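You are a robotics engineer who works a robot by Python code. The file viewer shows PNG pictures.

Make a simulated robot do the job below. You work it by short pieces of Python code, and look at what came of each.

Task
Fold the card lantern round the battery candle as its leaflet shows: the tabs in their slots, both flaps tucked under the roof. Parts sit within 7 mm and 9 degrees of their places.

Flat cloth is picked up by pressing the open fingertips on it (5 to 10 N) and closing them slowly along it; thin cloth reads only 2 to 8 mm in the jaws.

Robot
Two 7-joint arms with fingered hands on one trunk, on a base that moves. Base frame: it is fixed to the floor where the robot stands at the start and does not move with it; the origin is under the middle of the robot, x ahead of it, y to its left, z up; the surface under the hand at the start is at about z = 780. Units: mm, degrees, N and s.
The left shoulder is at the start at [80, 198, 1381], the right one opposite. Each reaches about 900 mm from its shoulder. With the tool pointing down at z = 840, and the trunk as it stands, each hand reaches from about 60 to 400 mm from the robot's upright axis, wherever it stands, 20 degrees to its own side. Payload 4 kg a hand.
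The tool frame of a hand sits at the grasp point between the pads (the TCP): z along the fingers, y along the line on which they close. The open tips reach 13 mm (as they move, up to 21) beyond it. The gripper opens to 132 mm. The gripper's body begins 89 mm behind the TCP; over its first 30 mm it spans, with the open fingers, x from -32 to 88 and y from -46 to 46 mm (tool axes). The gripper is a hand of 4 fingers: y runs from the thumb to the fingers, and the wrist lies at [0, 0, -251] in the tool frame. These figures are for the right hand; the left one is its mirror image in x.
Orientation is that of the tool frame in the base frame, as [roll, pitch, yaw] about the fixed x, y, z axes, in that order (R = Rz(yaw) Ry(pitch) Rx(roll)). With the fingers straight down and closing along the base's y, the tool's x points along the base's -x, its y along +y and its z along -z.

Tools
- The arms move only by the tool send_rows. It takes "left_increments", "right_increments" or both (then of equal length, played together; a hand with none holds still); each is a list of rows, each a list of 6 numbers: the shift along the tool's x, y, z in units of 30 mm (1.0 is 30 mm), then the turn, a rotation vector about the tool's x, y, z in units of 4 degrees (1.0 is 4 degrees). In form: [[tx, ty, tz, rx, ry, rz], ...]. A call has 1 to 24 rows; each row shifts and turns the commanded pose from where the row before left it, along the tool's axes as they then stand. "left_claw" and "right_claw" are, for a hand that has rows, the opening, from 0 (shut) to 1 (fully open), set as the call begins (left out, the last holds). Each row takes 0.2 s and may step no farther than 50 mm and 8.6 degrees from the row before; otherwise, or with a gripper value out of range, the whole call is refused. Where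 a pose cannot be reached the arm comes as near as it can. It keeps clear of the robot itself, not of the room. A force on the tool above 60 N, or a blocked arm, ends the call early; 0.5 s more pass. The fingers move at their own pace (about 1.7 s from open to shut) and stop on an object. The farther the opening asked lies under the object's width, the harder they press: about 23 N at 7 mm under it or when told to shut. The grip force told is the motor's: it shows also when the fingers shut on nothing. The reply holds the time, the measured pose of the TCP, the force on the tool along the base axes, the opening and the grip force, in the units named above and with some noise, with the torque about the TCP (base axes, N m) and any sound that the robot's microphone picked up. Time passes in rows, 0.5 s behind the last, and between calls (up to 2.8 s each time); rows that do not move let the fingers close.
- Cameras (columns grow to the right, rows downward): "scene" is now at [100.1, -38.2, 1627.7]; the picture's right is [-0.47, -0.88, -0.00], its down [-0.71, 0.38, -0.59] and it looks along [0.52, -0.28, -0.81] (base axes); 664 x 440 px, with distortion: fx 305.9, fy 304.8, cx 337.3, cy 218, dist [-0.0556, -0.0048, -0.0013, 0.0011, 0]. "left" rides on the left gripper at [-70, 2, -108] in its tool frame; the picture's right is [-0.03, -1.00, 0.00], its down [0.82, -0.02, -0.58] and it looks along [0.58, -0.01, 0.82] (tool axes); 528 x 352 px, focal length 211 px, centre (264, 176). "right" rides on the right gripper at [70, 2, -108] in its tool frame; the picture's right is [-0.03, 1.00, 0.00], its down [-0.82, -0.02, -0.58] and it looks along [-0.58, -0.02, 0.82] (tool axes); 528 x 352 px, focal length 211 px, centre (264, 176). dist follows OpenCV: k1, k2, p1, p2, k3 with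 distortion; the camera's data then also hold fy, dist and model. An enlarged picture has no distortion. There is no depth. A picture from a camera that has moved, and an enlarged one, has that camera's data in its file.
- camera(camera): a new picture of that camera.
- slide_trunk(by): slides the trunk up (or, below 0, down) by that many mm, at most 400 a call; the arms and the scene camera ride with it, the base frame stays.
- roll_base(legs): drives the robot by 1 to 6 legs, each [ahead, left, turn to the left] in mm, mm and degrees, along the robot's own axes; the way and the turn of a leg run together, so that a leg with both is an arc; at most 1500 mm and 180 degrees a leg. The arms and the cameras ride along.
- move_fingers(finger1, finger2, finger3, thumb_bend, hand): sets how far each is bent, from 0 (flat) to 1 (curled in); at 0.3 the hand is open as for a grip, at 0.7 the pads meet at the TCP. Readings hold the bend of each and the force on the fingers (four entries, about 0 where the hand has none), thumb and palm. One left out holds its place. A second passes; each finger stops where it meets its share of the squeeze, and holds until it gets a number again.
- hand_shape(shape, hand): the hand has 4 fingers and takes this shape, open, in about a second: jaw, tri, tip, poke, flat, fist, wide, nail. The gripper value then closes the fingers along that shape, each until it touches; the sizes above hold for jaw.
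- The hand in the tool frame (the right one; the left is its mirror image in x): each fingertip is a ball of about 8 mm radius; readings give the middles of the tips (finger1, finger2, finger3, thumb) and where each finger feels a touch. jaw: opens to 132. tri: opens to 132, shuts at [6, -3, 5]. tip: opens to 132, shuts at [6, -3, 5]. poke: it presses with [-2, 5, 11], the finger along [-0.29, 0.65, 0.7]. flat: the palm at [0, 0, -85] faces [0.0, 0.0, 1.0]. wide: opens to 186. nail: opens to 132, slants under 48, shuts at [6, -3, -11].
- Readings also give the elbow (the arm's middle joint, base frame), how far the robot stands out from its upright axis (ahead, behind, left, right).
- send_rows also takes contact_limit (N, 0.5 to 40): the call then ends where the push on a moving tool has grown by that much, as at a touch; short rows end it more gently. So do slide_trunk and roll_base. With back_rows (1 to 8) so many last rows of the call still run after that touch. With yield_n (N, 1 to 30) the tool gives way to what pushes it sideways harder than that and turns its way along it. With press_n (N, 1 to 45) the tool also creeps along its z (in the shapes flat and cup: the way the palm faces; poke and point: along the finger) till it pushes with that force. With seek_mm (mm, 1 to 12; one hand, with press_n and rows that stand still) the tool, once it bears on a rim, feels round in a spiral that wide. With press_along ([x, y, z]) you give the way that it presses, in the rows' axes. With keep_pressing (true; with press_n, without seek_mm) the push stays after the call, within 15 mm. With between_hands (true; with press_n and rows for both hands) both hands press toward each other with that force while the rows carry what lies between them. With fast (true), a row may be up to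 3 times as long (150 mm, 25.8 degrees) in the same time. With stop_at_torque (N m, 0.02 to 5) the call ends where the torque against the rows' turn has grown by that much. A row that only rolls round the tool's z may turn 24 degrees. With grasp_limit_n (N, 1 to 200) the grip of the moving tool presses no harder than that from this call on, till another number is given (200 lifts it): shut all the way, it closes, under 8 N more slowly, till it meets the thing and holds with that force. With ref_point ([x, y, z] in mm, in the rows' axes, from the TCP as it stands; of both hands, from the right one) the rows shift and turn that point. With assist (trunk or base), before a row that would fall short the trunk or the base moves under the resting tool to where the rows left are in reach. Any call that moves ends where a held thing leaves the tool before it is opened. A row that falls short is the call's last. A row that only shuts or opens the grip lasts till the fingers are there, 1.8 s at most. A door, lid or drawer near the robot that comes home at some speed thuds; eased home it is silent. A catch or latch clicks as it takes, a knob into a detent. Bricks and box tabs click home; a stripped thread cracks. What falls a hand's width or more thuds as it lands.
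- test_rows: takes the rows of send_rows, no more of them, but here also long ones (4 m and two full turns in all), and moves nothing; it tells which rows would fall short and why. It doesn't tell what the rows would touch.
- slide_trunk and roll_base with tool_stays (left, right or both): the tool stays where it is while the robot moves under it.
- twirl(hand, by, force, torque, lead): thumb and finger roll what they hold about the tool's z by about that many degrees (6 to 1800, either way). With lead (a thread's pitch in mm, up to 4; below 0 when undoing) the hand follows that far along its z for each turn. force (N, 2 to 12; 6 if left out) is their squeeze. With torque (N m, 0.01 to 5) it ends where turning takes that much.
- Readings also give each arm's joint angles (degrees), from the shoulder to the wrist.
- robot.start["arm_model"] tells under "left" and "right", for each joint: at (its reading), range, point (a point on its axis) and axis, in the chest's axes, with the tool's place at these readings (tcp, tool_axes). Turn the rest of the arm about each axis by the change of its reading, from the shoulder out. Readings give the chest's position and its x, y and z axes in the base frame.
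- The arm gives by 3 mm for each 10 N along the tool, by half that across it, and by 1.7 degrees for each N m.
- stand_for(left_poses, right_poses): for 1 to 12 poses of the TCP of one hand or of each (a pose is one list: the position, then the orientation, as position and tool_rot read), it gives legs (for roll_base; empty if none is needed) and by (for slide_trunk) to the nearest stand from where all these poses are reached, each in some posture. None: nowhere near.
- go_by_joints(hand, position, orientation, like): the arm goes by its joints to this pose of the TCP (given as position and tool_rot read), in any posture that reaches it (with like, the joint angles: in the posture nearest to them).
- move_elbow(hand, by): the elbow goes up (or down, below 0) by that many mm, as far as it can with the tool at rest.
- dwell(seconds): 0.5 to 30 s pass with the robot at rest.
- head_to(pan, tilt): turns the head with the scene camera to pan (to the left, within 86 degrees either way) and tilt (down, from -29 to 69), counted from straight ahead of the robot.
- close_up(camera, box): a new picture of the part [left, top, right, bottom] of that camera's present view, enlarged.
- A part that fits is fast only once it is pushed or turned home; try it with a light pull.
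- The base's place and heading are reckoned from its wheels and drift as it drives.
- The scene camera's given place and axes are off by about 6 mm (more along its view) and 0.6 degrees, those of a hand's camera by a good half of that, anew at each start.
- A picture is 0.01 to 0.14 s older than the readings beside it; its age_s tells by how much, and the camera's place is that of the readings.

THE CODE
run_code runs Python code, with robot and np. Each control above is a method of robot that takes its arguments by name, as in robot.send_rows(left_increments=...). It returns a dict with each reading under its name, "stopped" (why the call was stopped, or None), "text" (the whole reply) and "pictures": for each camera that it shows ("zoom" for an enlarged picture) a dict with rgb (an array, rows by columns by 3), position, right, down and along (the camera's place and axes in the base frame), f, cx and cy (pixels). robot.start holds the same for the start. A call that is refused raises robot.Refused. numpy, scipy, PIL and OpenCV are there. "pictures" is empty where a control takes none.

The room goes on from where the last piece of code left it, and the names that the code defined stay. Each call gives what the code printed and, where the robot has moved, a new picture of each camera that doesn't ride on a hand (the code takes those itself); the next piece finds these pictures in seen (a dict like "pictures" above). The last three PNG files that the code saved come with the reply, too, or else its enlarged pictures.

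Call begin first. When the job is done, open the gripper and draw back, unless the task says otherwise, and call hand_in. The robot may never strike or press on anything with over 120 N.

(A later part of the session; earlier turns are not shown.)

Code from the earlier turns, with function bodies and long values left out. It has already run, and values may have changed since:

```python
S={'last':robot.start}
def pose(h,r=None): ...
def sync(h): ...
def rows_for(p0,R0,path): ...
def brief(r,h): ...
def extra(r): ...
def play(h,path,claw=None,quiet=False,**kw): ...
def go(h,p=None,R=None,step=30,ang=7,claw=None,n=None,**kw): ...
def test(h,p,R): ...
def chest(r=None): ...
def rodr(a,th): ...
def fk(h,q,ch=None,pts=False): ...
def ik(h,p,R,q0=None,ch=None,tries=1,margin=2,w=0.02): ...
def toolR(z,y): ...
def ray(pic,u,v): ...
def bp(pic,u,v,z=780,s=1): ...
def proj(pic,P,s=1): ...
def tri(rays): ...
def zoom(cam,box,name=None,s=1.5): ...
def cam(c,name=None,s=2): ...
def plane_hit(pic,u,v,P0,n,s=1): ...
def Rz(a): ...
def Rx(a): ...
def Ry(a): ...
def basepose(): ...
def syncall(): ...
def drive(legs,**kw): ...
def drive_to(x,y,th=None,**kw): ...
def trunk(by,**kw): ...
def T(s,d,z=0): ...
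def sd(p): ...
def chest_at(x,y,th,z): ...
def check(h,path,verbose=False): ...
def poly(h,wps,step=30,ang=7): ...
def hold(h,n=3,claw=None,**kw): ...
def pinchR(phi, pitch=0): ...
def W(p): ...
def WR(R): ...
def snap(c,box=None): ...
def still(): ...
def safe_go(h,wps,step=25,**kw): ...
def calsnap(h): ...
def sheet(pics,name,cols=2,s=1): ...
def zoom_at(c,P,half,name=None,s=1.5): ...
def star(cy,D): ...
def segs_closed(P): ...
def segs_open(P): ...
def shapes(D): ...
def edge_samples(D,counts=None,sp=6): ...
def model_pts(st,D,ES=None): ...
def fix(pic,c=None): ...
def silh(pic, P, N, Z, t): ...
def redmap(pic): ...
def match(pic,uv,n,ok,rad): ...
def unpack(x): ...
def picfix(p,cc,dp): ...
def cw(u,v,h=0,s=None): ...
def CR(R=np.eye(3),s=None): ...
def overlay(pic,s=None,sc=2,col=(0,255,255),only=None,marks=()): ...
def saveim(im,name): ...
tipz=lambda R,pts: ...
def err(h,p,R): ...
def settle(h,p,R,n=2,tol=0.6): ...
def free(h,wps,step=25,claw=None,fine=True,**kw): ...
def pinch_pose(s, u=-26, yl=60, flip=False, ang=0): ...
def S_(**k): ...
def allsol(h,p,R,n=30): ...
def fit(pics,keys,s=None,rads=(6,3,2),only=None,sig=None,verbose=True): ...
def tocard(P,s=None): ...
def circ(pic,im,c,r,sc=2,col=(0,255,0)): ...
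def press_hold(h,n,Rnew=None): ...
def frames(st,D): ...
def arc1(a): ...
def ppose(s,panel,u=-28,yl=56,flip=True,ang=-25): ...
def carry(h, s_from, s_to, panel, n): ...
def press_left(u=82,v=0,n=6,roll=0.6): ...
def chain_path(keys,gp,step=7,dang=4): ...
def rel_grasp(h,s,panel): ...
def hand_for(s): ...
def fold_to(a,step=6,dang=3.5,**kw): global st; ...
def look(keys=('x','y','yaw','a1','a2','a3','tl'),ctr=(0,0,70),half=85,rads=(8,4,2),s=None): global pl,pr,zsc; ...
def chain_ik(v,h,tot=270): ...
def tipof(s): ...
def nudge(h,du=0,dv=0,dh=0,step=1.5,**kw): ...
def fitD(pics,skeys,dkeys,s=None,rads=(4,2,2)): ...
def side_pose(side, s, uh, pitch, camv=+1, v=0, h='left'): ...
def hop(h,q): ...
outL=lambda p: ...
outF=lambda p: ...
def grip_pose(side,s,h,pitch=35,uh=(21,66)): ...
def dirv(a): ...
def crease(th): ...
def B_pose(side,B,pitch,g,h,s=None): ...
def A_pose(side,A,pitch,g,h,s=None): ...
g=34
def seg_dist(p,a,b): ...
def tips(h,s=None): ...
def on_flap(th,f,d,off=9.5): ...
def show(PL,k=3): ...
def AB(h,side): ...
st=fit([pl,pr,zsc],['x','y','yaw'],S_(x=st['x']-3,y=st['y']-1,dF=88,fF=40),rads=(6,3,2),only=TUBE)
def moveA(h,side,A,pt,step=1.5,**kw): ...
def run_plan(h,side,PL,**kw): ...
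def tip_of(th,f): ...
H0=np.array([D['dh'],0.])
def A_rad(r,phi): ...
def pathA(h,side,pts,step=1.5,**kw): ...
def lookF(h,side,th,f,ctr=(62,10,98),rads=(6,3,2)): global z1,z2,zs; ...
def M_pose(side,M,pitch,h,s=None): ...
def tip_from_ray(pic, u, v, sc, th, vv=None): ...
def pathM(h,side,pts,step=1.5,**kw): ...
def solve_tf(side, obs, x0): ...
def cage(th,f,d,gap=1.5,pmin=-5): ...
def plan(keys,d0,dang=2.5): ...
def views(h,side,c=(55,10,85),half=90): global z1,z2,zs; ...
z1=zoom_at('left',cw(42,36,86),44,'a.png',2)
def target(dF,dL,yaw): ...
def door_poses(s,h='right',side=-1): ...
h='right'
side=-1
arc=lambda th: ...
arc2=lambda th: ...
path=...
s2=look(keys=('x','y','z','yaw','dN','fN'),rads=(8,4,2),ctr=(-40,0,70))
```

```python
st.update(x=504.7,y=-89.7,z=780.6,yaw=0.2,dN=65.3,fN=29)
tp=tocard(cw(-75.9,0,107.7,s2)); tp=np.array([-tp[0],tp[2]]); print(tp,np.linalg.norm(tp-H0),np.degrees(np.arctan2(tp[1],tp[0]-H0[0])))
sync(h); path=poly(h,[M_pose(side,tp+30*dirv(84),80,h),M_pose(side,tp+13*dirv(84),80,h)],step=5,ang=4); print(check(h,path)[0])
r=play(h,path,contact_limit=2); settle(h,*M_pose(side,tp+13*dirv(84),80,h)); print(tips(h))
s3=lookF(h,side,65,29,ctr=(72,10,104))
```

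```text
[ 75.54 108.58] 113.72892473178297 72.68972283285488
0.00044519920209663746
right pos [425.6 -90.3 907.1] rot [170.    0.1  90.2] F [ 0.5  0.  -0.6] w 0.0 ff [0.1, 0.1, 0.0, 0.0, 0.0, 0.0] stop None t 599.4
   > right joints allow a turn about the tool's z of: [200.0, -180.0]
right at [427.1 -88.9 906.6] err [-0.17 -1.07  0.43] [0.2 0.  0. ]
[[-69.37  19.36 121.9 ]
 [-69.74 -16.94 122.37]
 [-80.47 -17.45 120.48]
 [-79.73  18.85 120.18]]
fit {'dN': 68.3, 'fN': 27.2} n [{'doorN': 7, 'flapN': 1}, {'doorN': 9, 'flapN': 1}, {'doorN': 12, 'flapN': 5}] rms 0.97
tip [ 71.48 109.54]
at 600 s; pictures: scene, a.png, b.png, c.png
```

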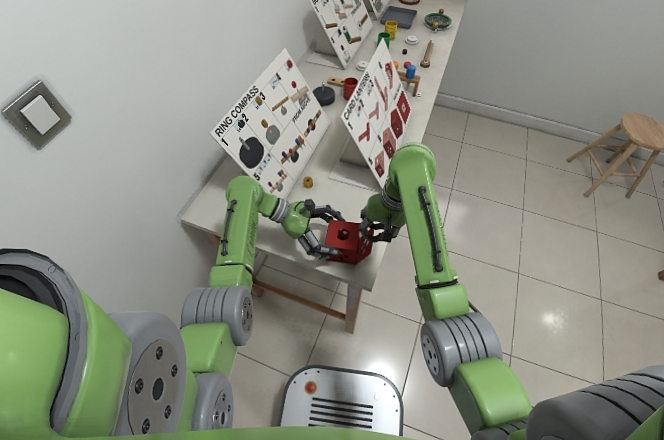

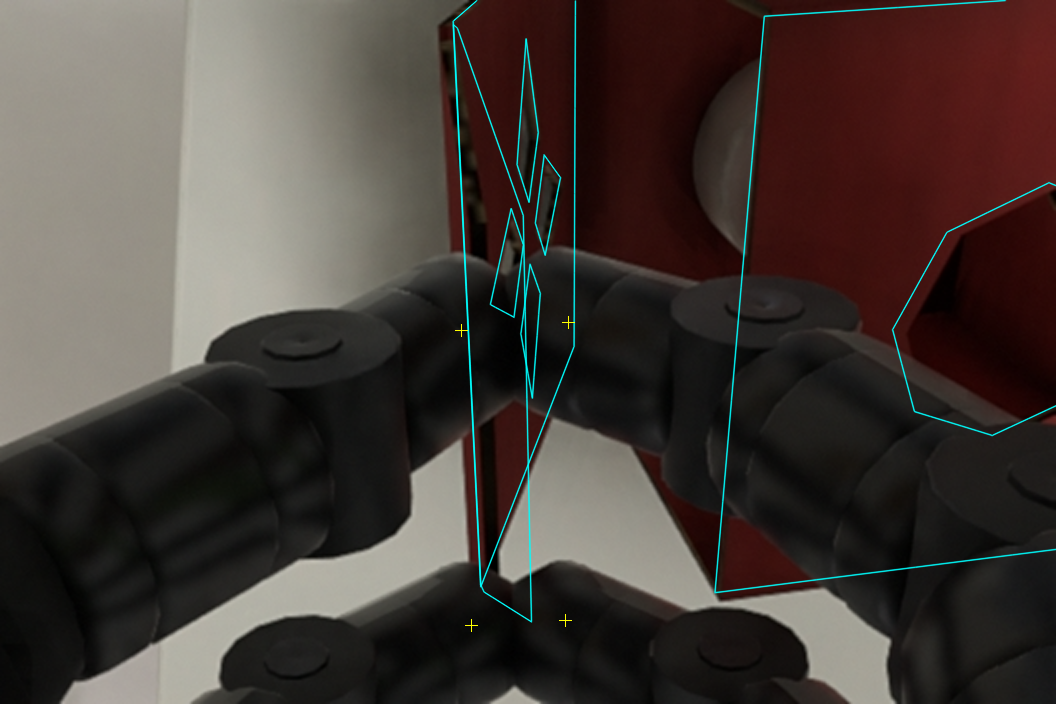

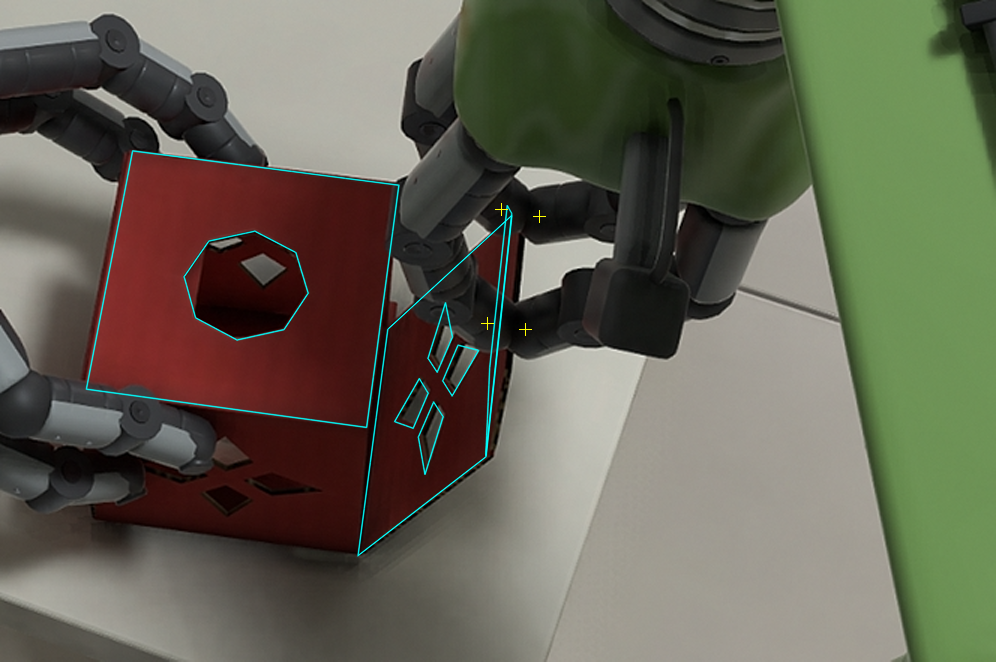

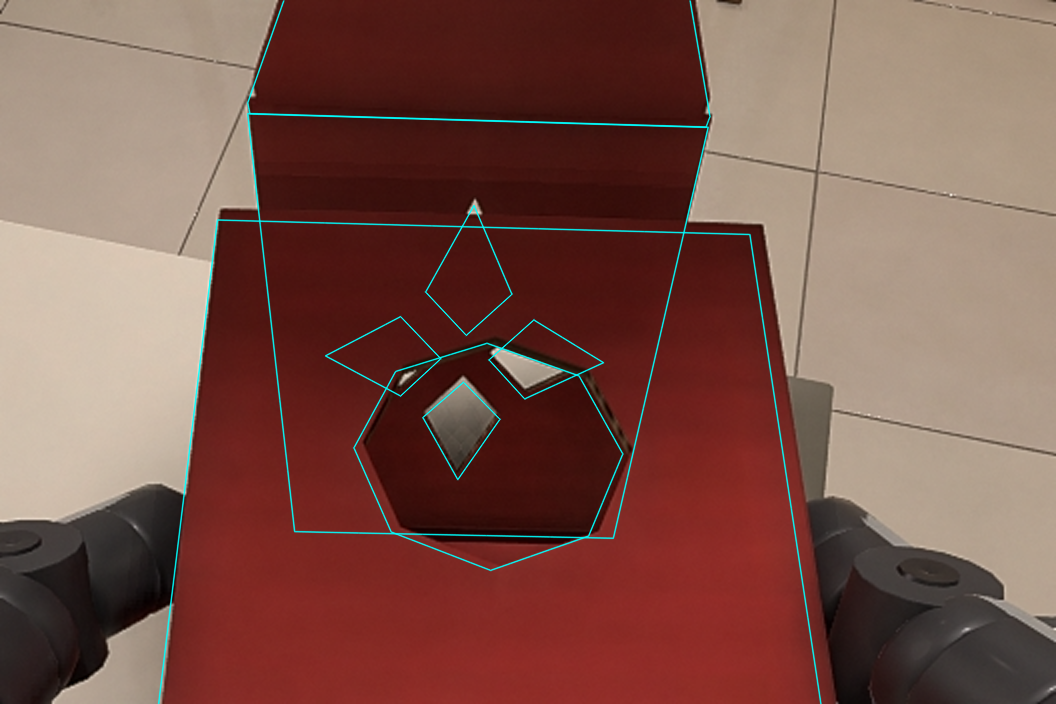

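```python
x=solve_tf(side,[(z1,2,'tip',26.2,(477,225)),(z1,2,'crease',39.8,(444,24))],[65.3,29])
tp=tip_of(*x)
t=tips(h); M=np.array([side*t[:,0].mean(),t[:,2].mean()]); p,R=pose(h); Mc=tocard(p+5*R[:,2]); offM=M-np.array([side*Mc[0],Mc[2]]); print('offM',offM)
def pathN(pts,**kw): return pathM(h,side,[(np.array(a)-offM,pt) for a,pt in pts],**kw)
sync(h)
r=pathN([(tp+12*dirv(84),80),(tp+8.5*dirv(84),80),(tp+8.5*dirv(84),80)],step=1.2,contact_limit=2)
views(h,side,c=(72,10,104),half=70)
```

```text
door,flap [67.65 19.88] tip [ 76.27 109.28] resid mm [-0.05 -0.7   0.09 -0.42]
offM [-1.9   0.16]
right pos [423.4 -90.8 903.1] rot [170.2  -0.5  90. ] F [-0.5  0.3 -0.8] w 0.0 ff [0.0, 0.0, 0.1, 0.0, 0.0, 0.1] stop None t 602.0
   > right joints allow a turn about the tool's z of: [200.0, -180.0]
  wanted M [ 79.06 117.58] got [ 78.55 117.72] r 123.4 None other [0.5, 1.2, 0.4]
at 602 s; pictures: scene, a.png, c.png, b.png
```

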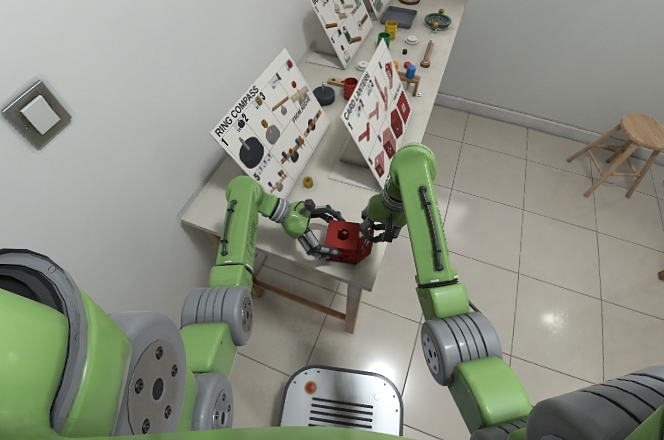

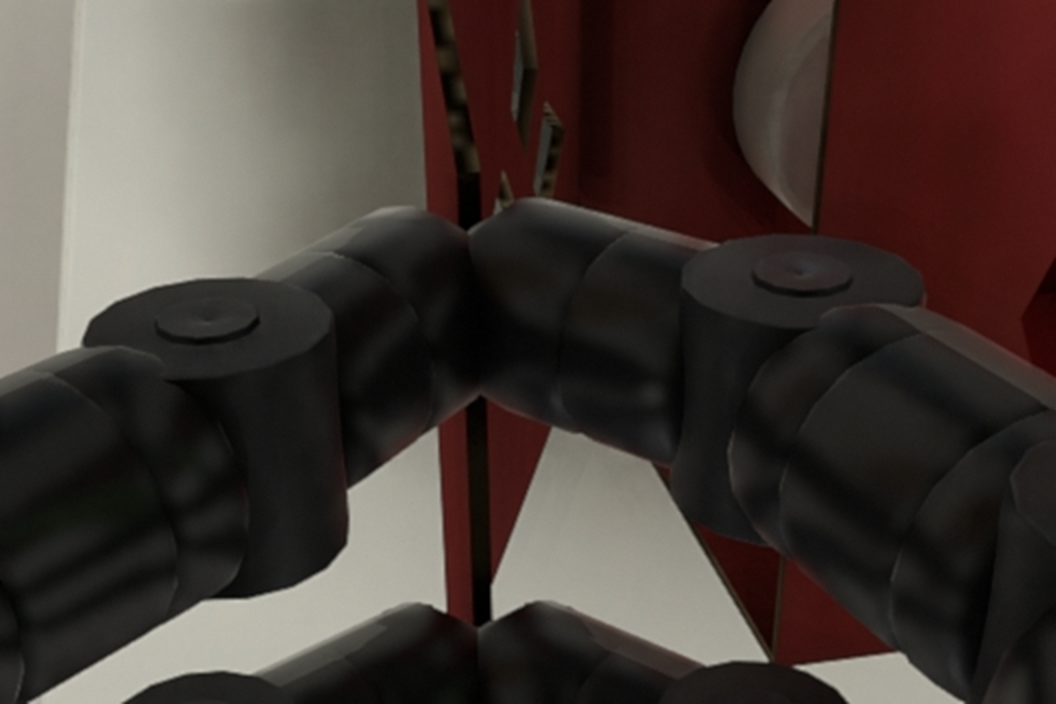

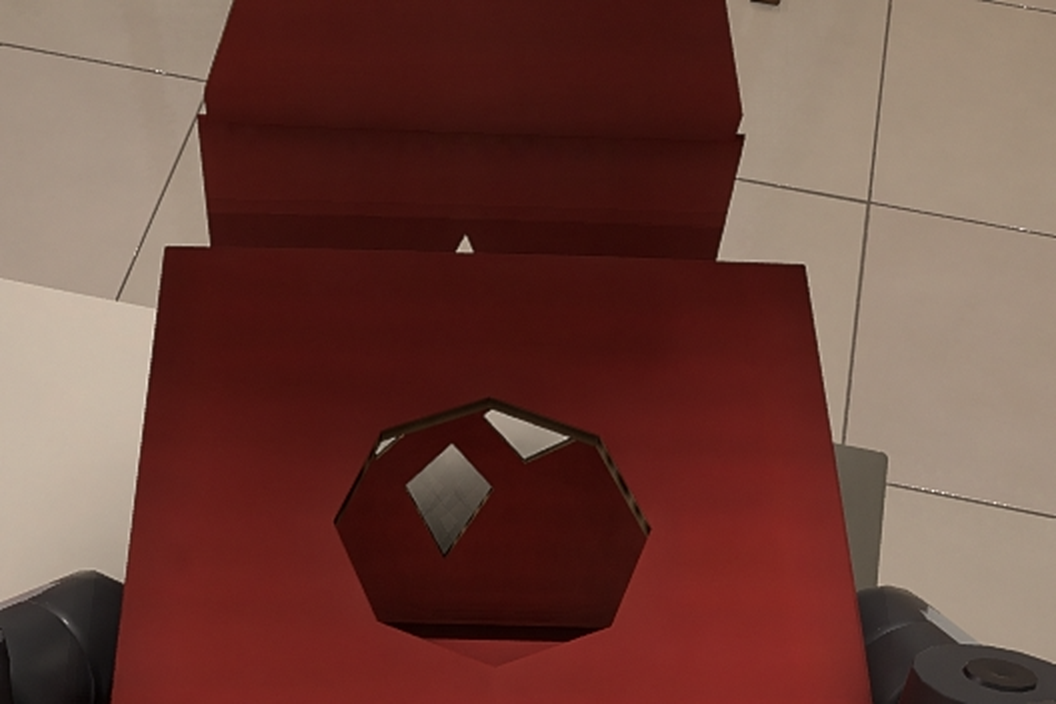

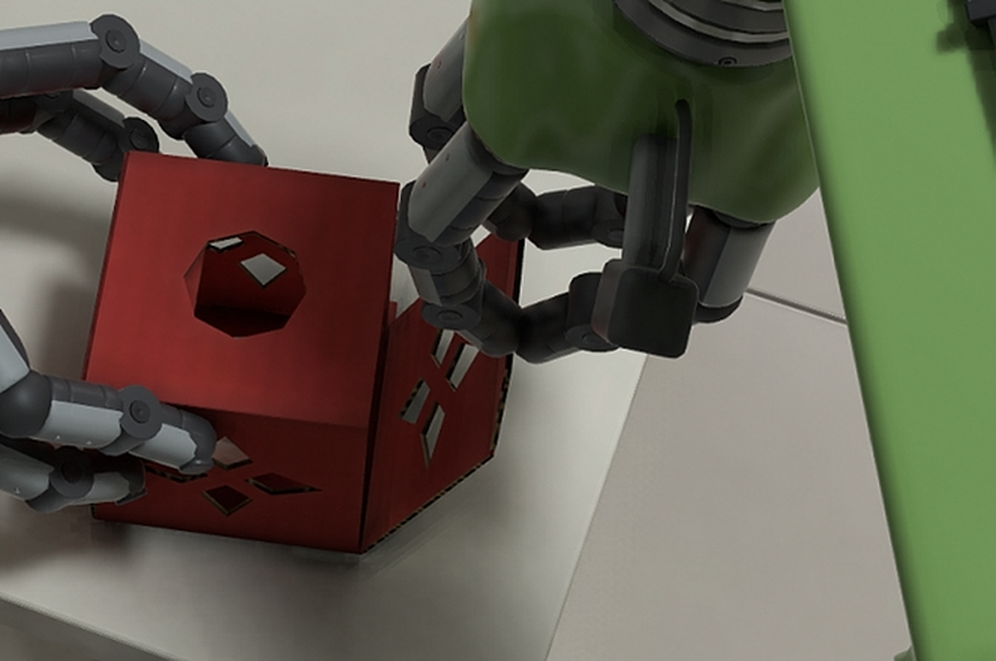

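```python
for rr,ph,pt in ((118,72.3,80),(114,72,81),(109,71,82),(103,69.5,83)):
    r=pathM(h,side,[(A_rad(rr,ph)+[1,0],pt)]*1,step=1.2,contact_limit=7)
    if r['stopped']: break
views(h,side,c=(75,10,92),half=80)
```

```text
right pos [423.8 -91.2 898.5] rot [170.2  -0.2  90. ] F [-0.2  0.1  2.3] w 0.0 ff [0.0, 0.0, 0.1, 0.0, 0.1, 0.0] stop None t 603.4
   > right joints allow a turn about the tool's z of: [200.0, -180.0]
  wanted M [ 78.58 112.41] got [ 78.51 113.47] r 119.3 None other [-0.5, -1.0, -0.3]
right pos [424.7 -91.  894.9] rot [170.6  -0.2  89.9] F [-1.1  0.6  3.5] w 0.0 ff [0.1, 0.1, 0.1, 0.1, 0.1, 0.0] stop None t 604.7
   > right joints allow a turn about the tool's z of: [200.0, -170.0]
  wanted M [ 77.93 108.42] got [ 77.64 109.85] r 115.6 None other [0.1, 0.3, 1.4]
right pos [425.3 -91.8 888.7] rot [171.9  -0.1  90.5] F [-0.1  0.1  0.9] w 0.0 ff [0.0, 0.1, 0.0, 0.1, 0.0, 0.0] stop None t 606.2
   > right joints allow a turn about the tool's z of: [200.0, -170.0]
  wanted M [ 78.19 103.06] got [ 77.25 103.26] r 109.2 None other [0.8, -0.1, 0.0]
right pos [424.  -91.7 883.1] rot [172.9  -0.6  90.4] F [ 0.2 -0.6  1.5] w 0.0 ff [0.0, 0.1, 0.0, 0.1, 0.0, 0.0] stop None t 608.1
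   > right joints allow a turn about the tool's z of: [200.0, -170.0]
  wanted M [78.77 96.48] got [78.88 97.51] r 104.4 None other [0.4, -0.2, 0.4]
at 612 s; pictures: scene, a.png, c.png, b.png
```

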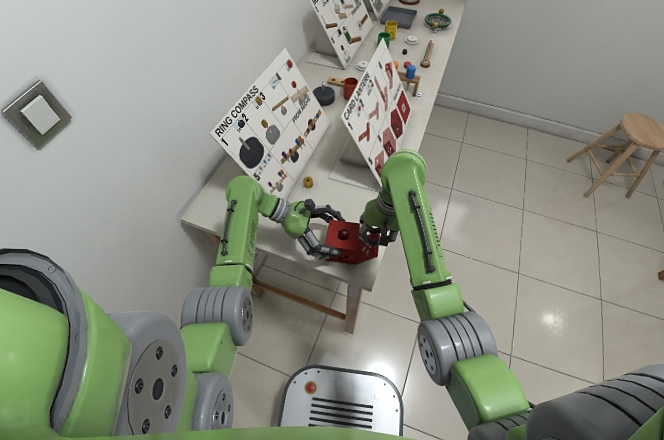

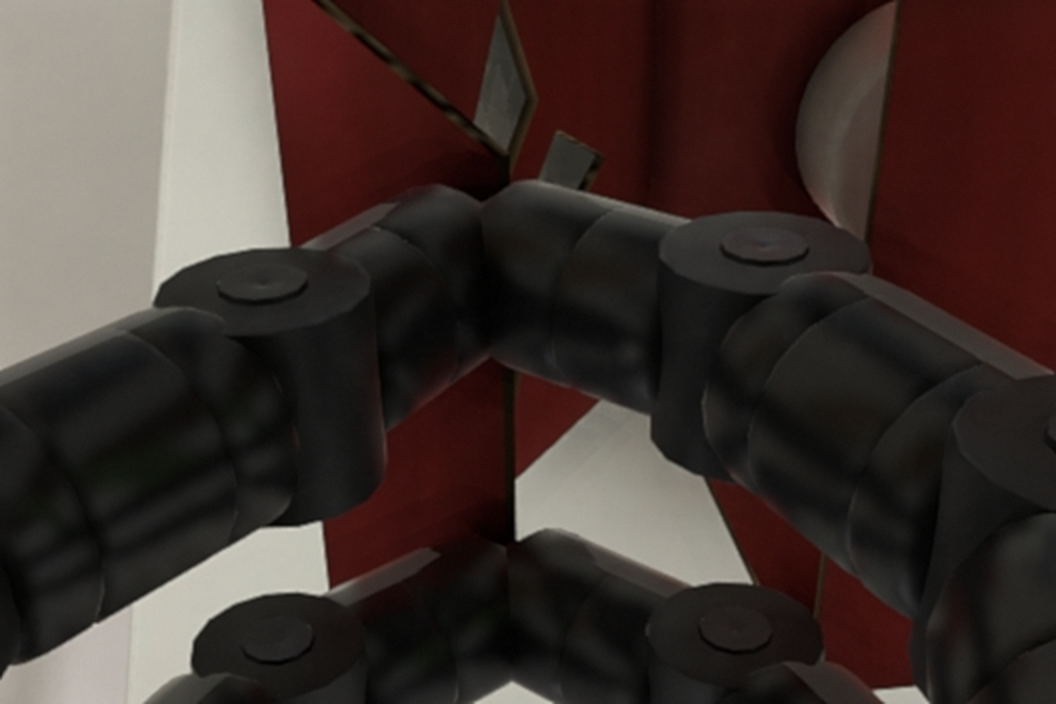

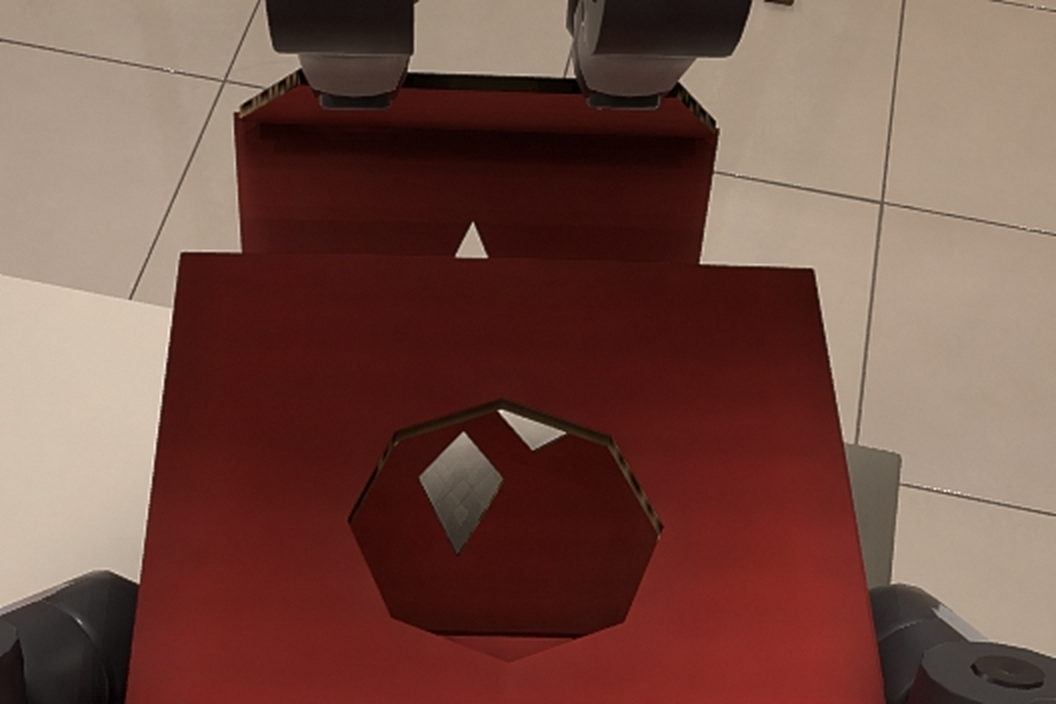

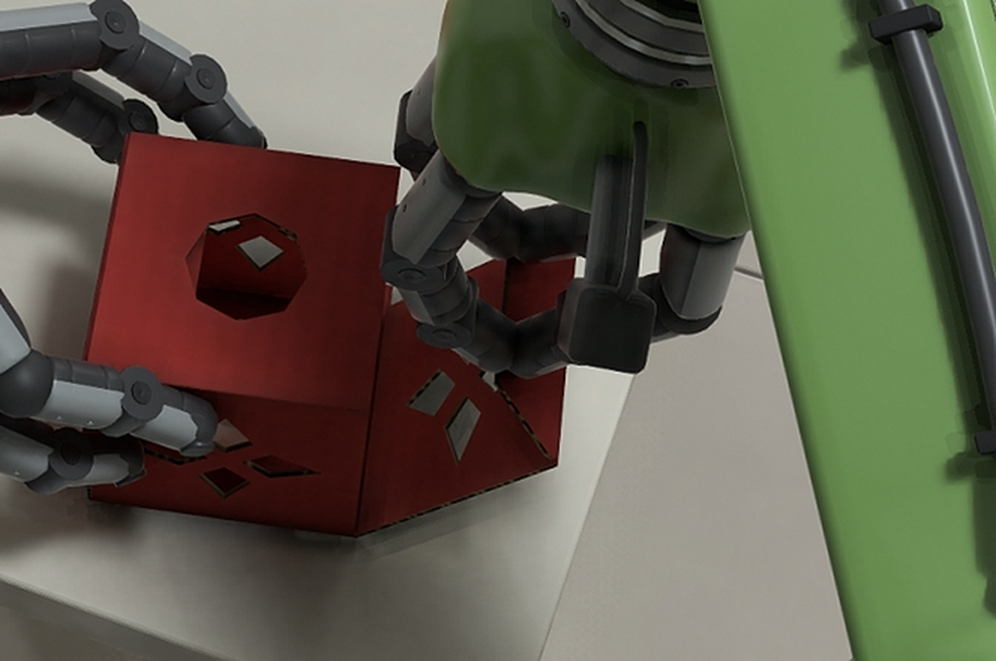

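```python
for rr,ph,pt in ((97,68,84),(92,66.8,84),(87.5,66,84)):
    r=pathM(h,side,[(A_rad(rr,ph)+[1,0],pt)]*1,step=1.2,contact_limit=5)
    if r['stopped']: break
views(h,side,c=(80,10,78),half=90); print(tips('left'),S['last']['left_finger forces'],S['last']['chest position'])
```

```text
right pos [425.5 -90.8 875.8] rot [174.   -0.4  90.5] F [-0.4  0.   0.7] w 0.0 ff [0.1, 0.0, 0.0, 0.0, 0.0, 0.0] stop None t 615.7
   > right joints allow a turn about the tool's z of: [200.0, -170.0]
  wanted M [79.04 89.94] got [77.27 90.43] r 97.2 None other [0.0, -0.6, -1.1]
right pos [425.6 -91.4 869.5] rot [174.   -0.3  90.3] F [-0.4 -0.4  1.4] w 0.0 ff [0.0, 0.1, 0.0, 0.0, 0.0, 0.0] stop None t 617.1
   > right joints allow a turn about the tool's z of: [200.0, -160.0]
  wanted M [78.94 84.56] got [76.7  85.18] r 92.1 None other [0.1, 0.7, -0.1]
right pos [425.1 -89.6 866.2] rot [174.   -0.4  90.4] F [-1.2 -0.6  0.8] w 0.0 ff [0.1, 0.1, 0.0, 0.1, 0.0, 0.0] stop None t 618.2
   > right joints allow a turn about the tool's z of: [200.0, -160.0]
  wanted M [78.29 79.94] got [77.2  81.88] r 89.2 None other [0.7, -0.2, 0.1]
[[  9.52 -46.48  80.2 ]
 [ 30.58 -47.25  50.51]
 [ 30.86  46.35  51.08]
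 [  9.42  46.92  80.62]] [5.1, 4.8, 7.0, 0.1, 3.0, 0.0] [442.7, 392.0, 1323.3]
at 618 s; pictures: scene, a.png, c.png, b.png
```

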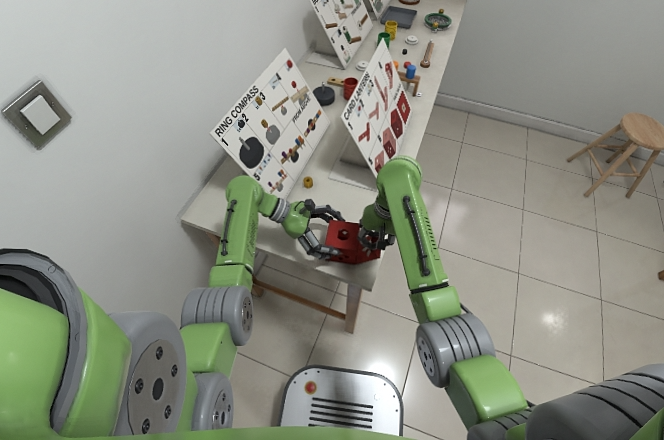

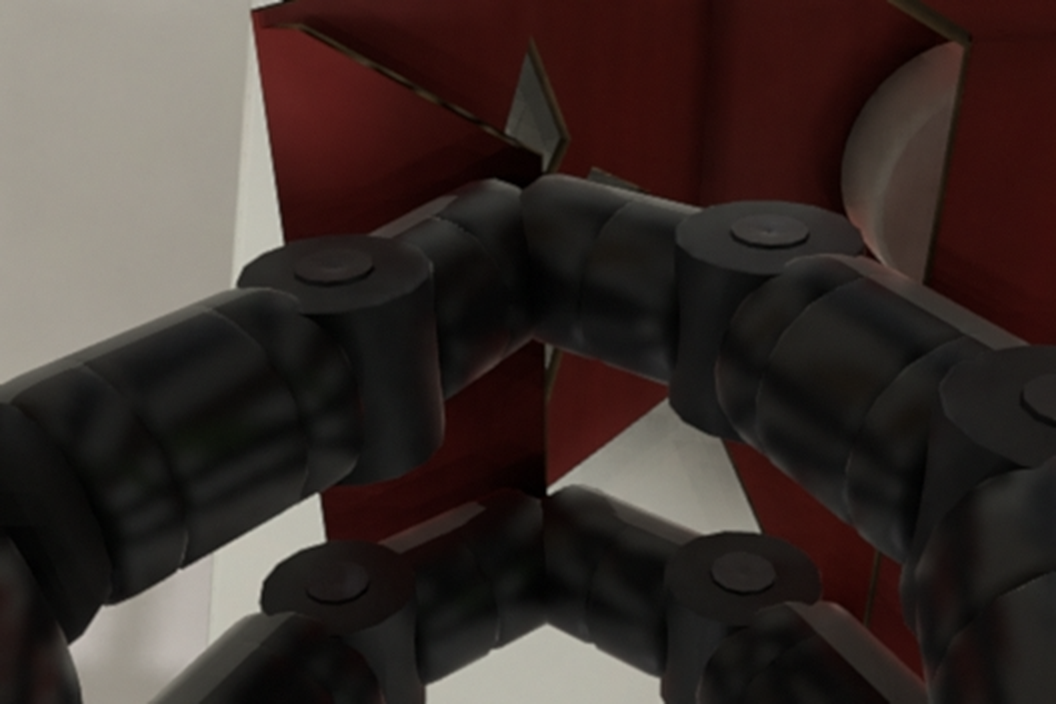

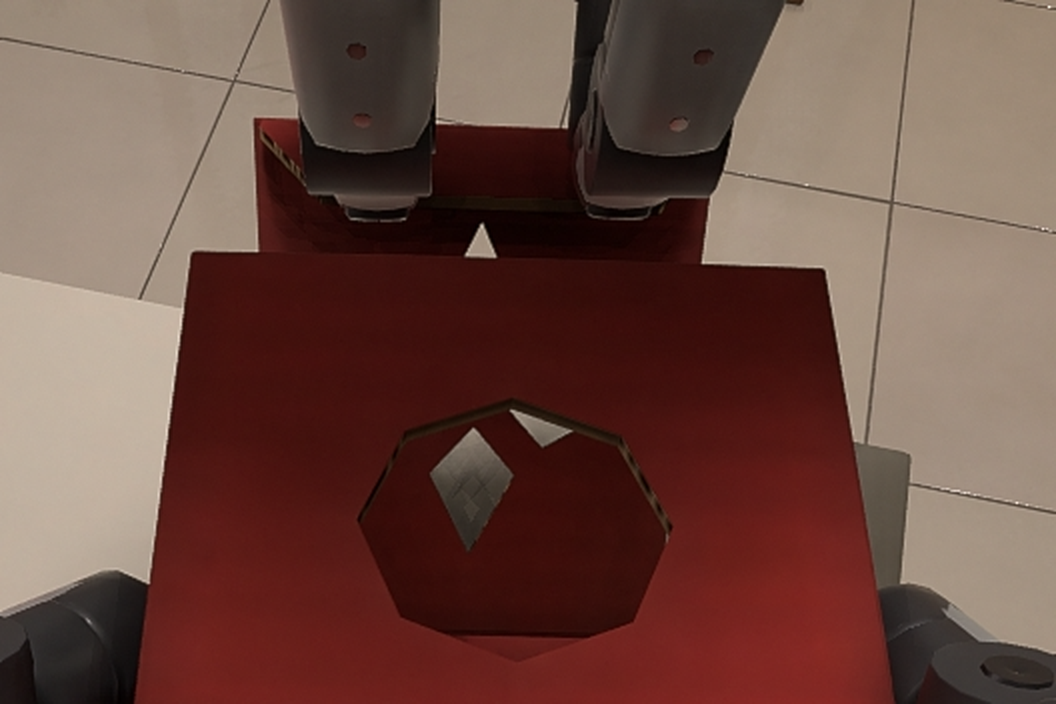

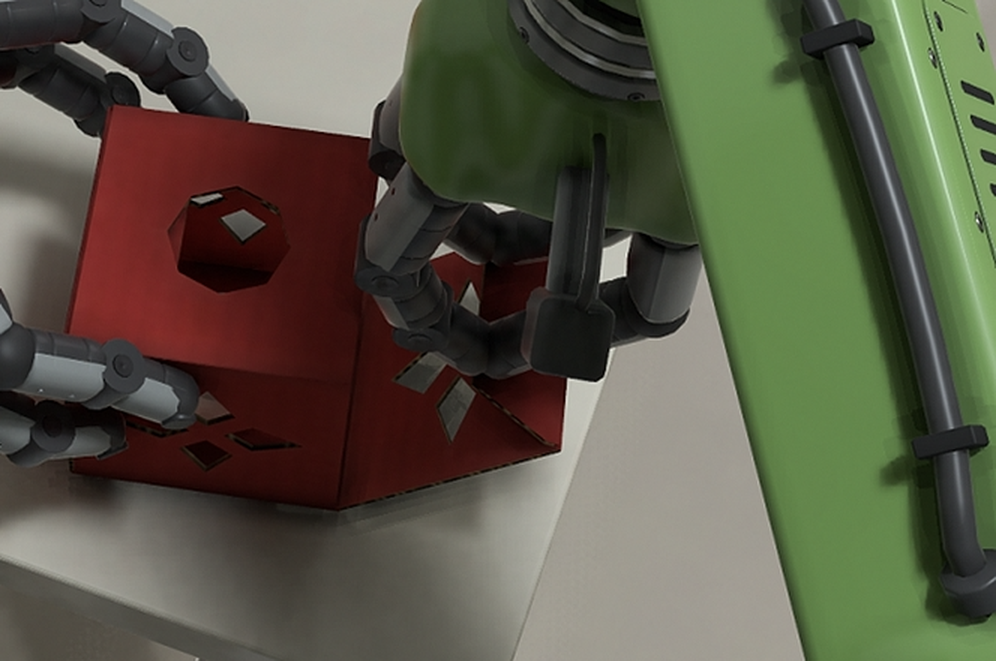

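```python
x=solve_tf(side,[(z1,2,'tip',26.2,(542,157)),(z1,2,'crease',39.8,(256,12))],[48,112])
r=pathM(h,side,[(A_rad(85.5,66)+[1,0],84)]*2,step=1.2,contact_limit=4)
r=pathM(h,side,[(A_rad(105,66)+[1,0],84),(A_rad(122,66)+[1,0],80)],step=2)
r=pathM(h,side,[((108,125),55)],step=5)
r=hold(h,4,claw=18/132); print(tips(h))
st['dN']=54; st['fN']=76
s2=look(keys=('x','y','z','yaw','dN','fN'),rads=(8,4,2),ctr=(-40,0,70)); print(tip_of(s2['dN'],s2['fN']))
```

```text
door,flap [ 45.8  119.02] tip [75.62 70.26] resid mm [ 0.05  0.03 -0.05 -0.1 ]
right pos [425.6 -89.8 863.9] rot [173.9  -0.4  90.4] F [-0.7  0.2  1.3] w 0.0 ff [0.0, 0.1, 0.1, 0.1, 0.0, 0.0] stop None t 619.0
   > right joints allow a turn about the tool's z of: [200.0, -160.0]
  wanted M [77.48 78.11] got [76.69 79.59] r 86.9 None other [-0.2, 0.7, -0.7]
right pos [409.7 -91.  895.9] rot [170.1  -0.4  90.4] F [0.3 0.7 0.8] w 0.0 ff [0.1, 0.0, 0.0, 0.0, 0.0, 0.0] stop None t 623.3
   > right joints allow a turn about the tool's z of: [200.0, -170.0]
  wanted M [ 92.32 111.45] got [ 92.74 111.18] r 122.3 None other [0.1, 0.7, -0.6]
right pos [392.  -91.8 911. ] rot [145.1  -0.4  90.2] F [-0.8  0.3 -0.1] w 0.0 ff [0.0, 0.0, 0.0, 0.1, 0.0, 0.0] stop None t 625.4
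   > right joints allow a turn about the tool's z of: [220.0, -150.0]
  wanted M [108 125] got [108.91 127.63] r 144.2 None other [-0.4, -0.8, -0.1]
right pos [392.2 -92.1 911.3] rot [145.   -0.3  90.2] F [ 0.5 -0.6  0.3] w 18.3 ff [0.0, 0.0, 0.0, 0.1, 0.0, 0.1] stop None t 626.9
   > right joints allow a turn about the tool's z of: [220.0, -150.0]
[[ -96.37   16.47  135.99]
 [ -96.91  -19.53  135.18]
 [-124.02  -19.04  117.06]
 [-123.28   16.97  116.54]]
fit {'x': 504.2, 'y': -90.0, 'z': 780.0, 'yaw': -0.0, 'dN': 53.8, 'fN': 81.9} n [{'floor': 2, 'wall': 9, 'roof': 3, 'front': 4, 'doorF': 16, 'doorN': 14, 'flapN': 16}, {'floor': 1, 'wall': 9, 'roof': 20, 'front': 2, 'doorF': 18, 'flapF': 3, 'doorN': 14, 'flapN': 9}, {'floor': 4, 'wall': 1, 'roof': 22, 'front': 25, 'doorF': 6, 'flapF': 5, 'doorN': 30, 'flapN': 7}] rms 0.97
[73.36 90.44]
at 627 s; pictures: scene, a.png, b.png, c.png
```

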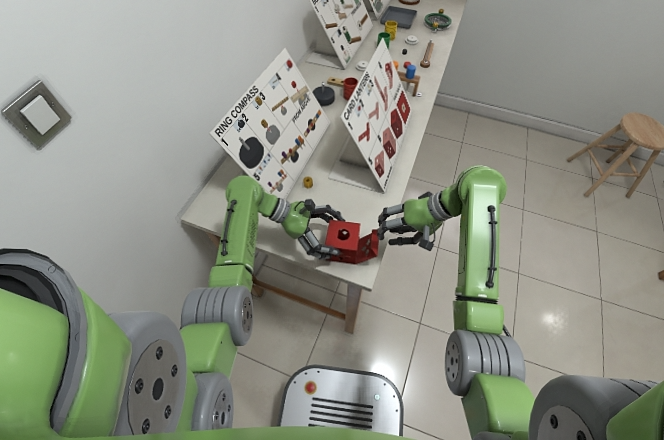

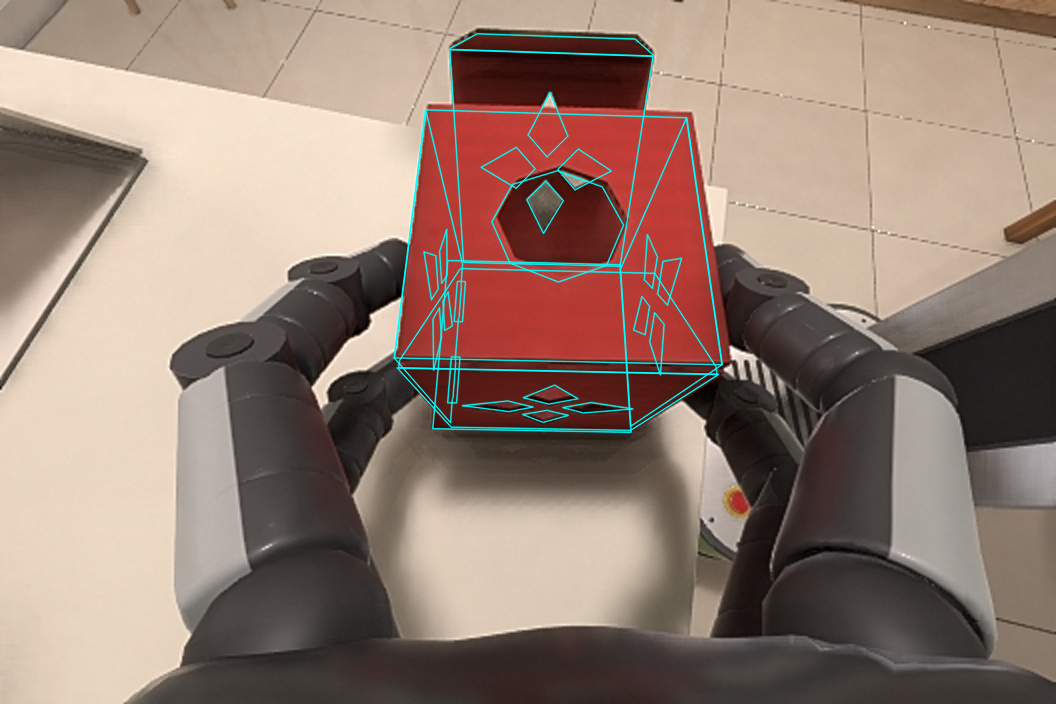

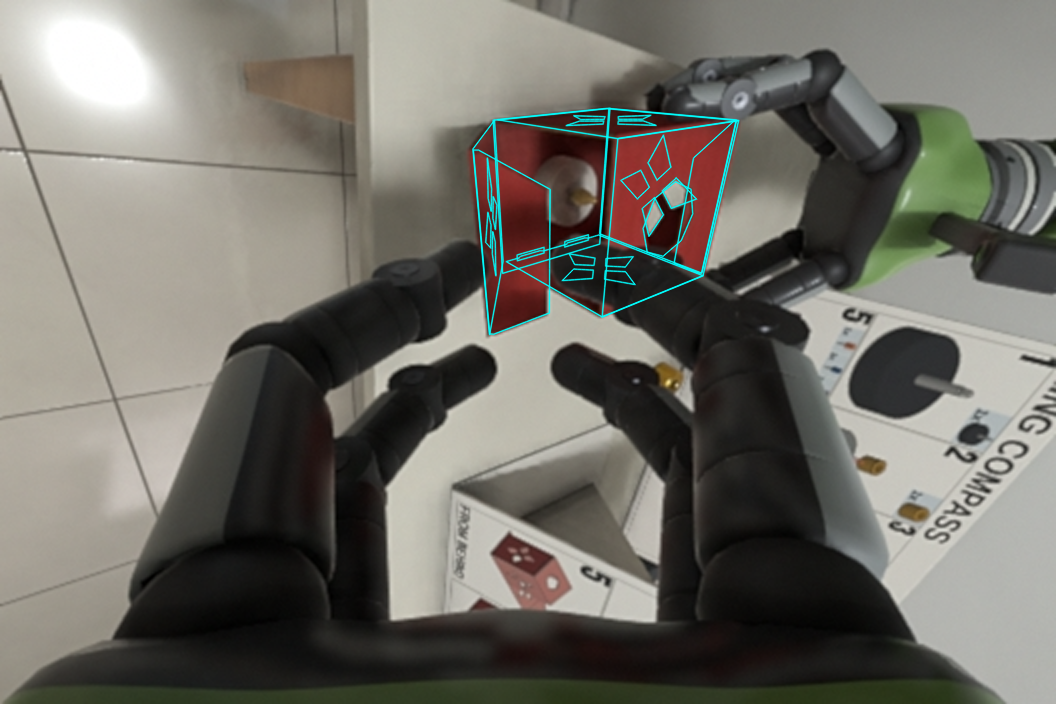

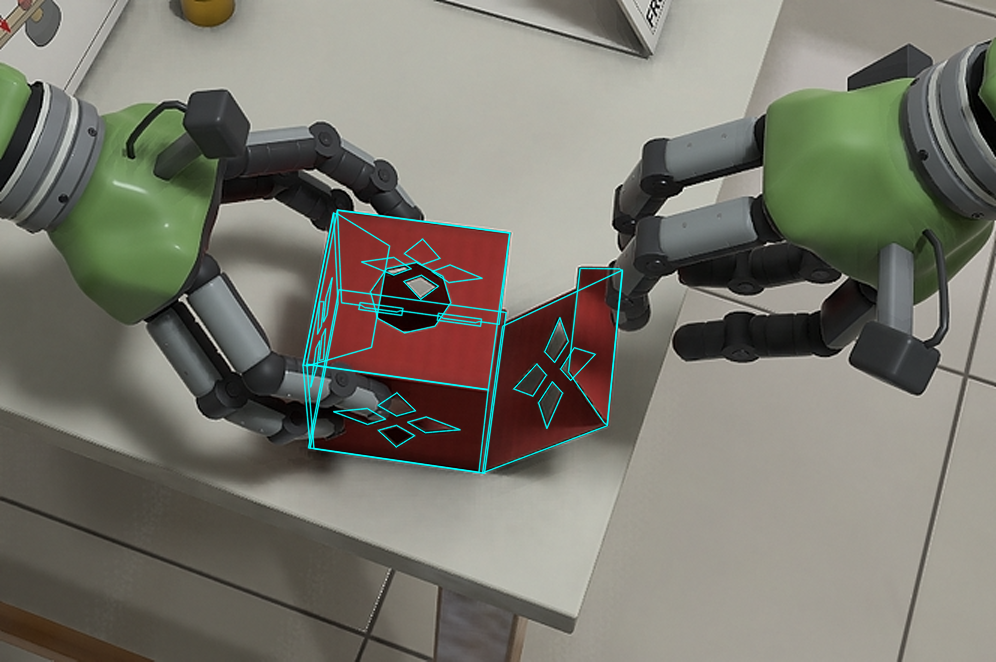

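```python
st.update(x=504.4,y=-89.9,z=780.3,yaw=0.1,dN=54,fN=82)
PL=plan([(54,82),(64,85),(66,97),(67,112),(73,113),(77.5,112)],17); show(PL,3)
sync(h); path=poly(h,[A_pose(side,(114,102),10,g,h),A_pose(side,on_flap(50,81,17,13),10,g,h)],step=5,ang=5); print(check(h,path+[A_pose(side,p['A'],p['pt'],g,h) for p in PL])[0])
r=play(h,path,contact_limit=2); settle(h,*A_pose(side,on_flap(50,81,17,13),10,g,h)); print(AB(h,side),tips(h)[:,1])
i67=max(i for i,p in enumerate(PL) if p['th']<=67.01)
r=pathA(h,side,[(PL[0]['A'],PL[0]['pt'])],step=1.5,contact_limit=3)
r=play(h,[A_pose(side,p['A'],p['pt'],g,h) for p in PL[1:i67+1]],contact_limit=5); print('wanted',PL[i67]['A'],'got',AB(h,side),r.get(h+'_touch'))
views(h,side,c=(60,10,82),half=90)
```

```text
54.0 82 d 17 A [87.1 89.1] pitch 14 tip [73.  90.5] flap-E 32.3 A-E 38.6
57.8 83 d 16.9 A [80.9 91.7] pitch 18 tip [66.6 92. ] flap-E 25.9 A-E 32.4
61.5 84 d 16.8 A [74.6 93.8] pitch 22 tip [60.2 92.9] flap-E 19.6 A-E 26.2
64.5 88 d 16.4 A [68.9 94.6] pitch 26 tip [54.4 92.2] flap-E 13.8 A-E 20.6
66.0 97 d 15.3 A [65.3 93. ] pitch 29 tip [50.4 88.4] flap-E 10.0 A-E 16.8
66.5 104 d 14.1 A [64.1 91.3] pitch 28 tip [48.8 84.8] flap-E 9.9 A-E 15.5
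67.0 112 d 12.8 A [63.3 89.8] pitch 27 tip [47.8 81.2] flap-E 11.6 A-E 14.7
70.6 113 d 12.5 A [57.9 90.8] pitch 29 tip [42.7 81.1] flap-E 9.2 A-E 9.3
74.5 113 d 12.4 A [51.7 91.7] pitch 32 tip [37.2 81. ] flap-E 8.6 A-E 3.1
77.5 112 d 12.6 A [46.8 92.2] pitch 35 tip [32.9 81. ] flap-E 7.7 A-E -1.6
0.0025831829773697215
right pos [400.  -87.7 850.3] rot [100.    0.   90.2] F [-0.4  0.4  0. ] w 18.3 ff [0.0, 0.0, 0.1, 0.0, 0.0, 0.0] stop None t 630.4
   > right joints allow a turn about the tool's z of: [250.0, -100.0]
right at [399.3 -89.1 852.4] err [ 0.49 -0.98  0.57] [-0.   0.  -0.1]
(array([97.46, 87.2 ]), array([103.15,  54.39])) [ 19.5  -17.   -16.11  19.89]
right pos [408.6 -89.4 854.6] rot [103.4  -0.2  89.8] F [-0.1 -0.4 -0.2] w 18.2 ff [0.2, 0.2, 0.0, 0.1, 0.0, 0.0] stop None t 633.1
   > right joints allow a turn about the tool's z of: [250.0, -110.0]
  wanted A [87.13 89.09] got [87.28 88.92] [94.89 56.51] r 99.9 None other [-0.1, 0.3, -0.7]
right pos [428.7 -91.2 856.2] rot [116.9  -0.3  89.6] F [-1.   0.5  1. ] w 18.4 ff [0.7, 0.8, 0.1, 0.1, 0.1, 0.0] stop None t 637.0
   > right joints allow a turn about the tool's z of: [250.0, -120.0]
wanted [63.33 89.75] got (array([63.78, 88.46]), array([78.97, 58.39])) [[18.3, 11.2, 9.0], [-17.8, 10.9, 8.8], None, None]
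at 637 s; pictures: scene, a.png, c.png, b.png
```

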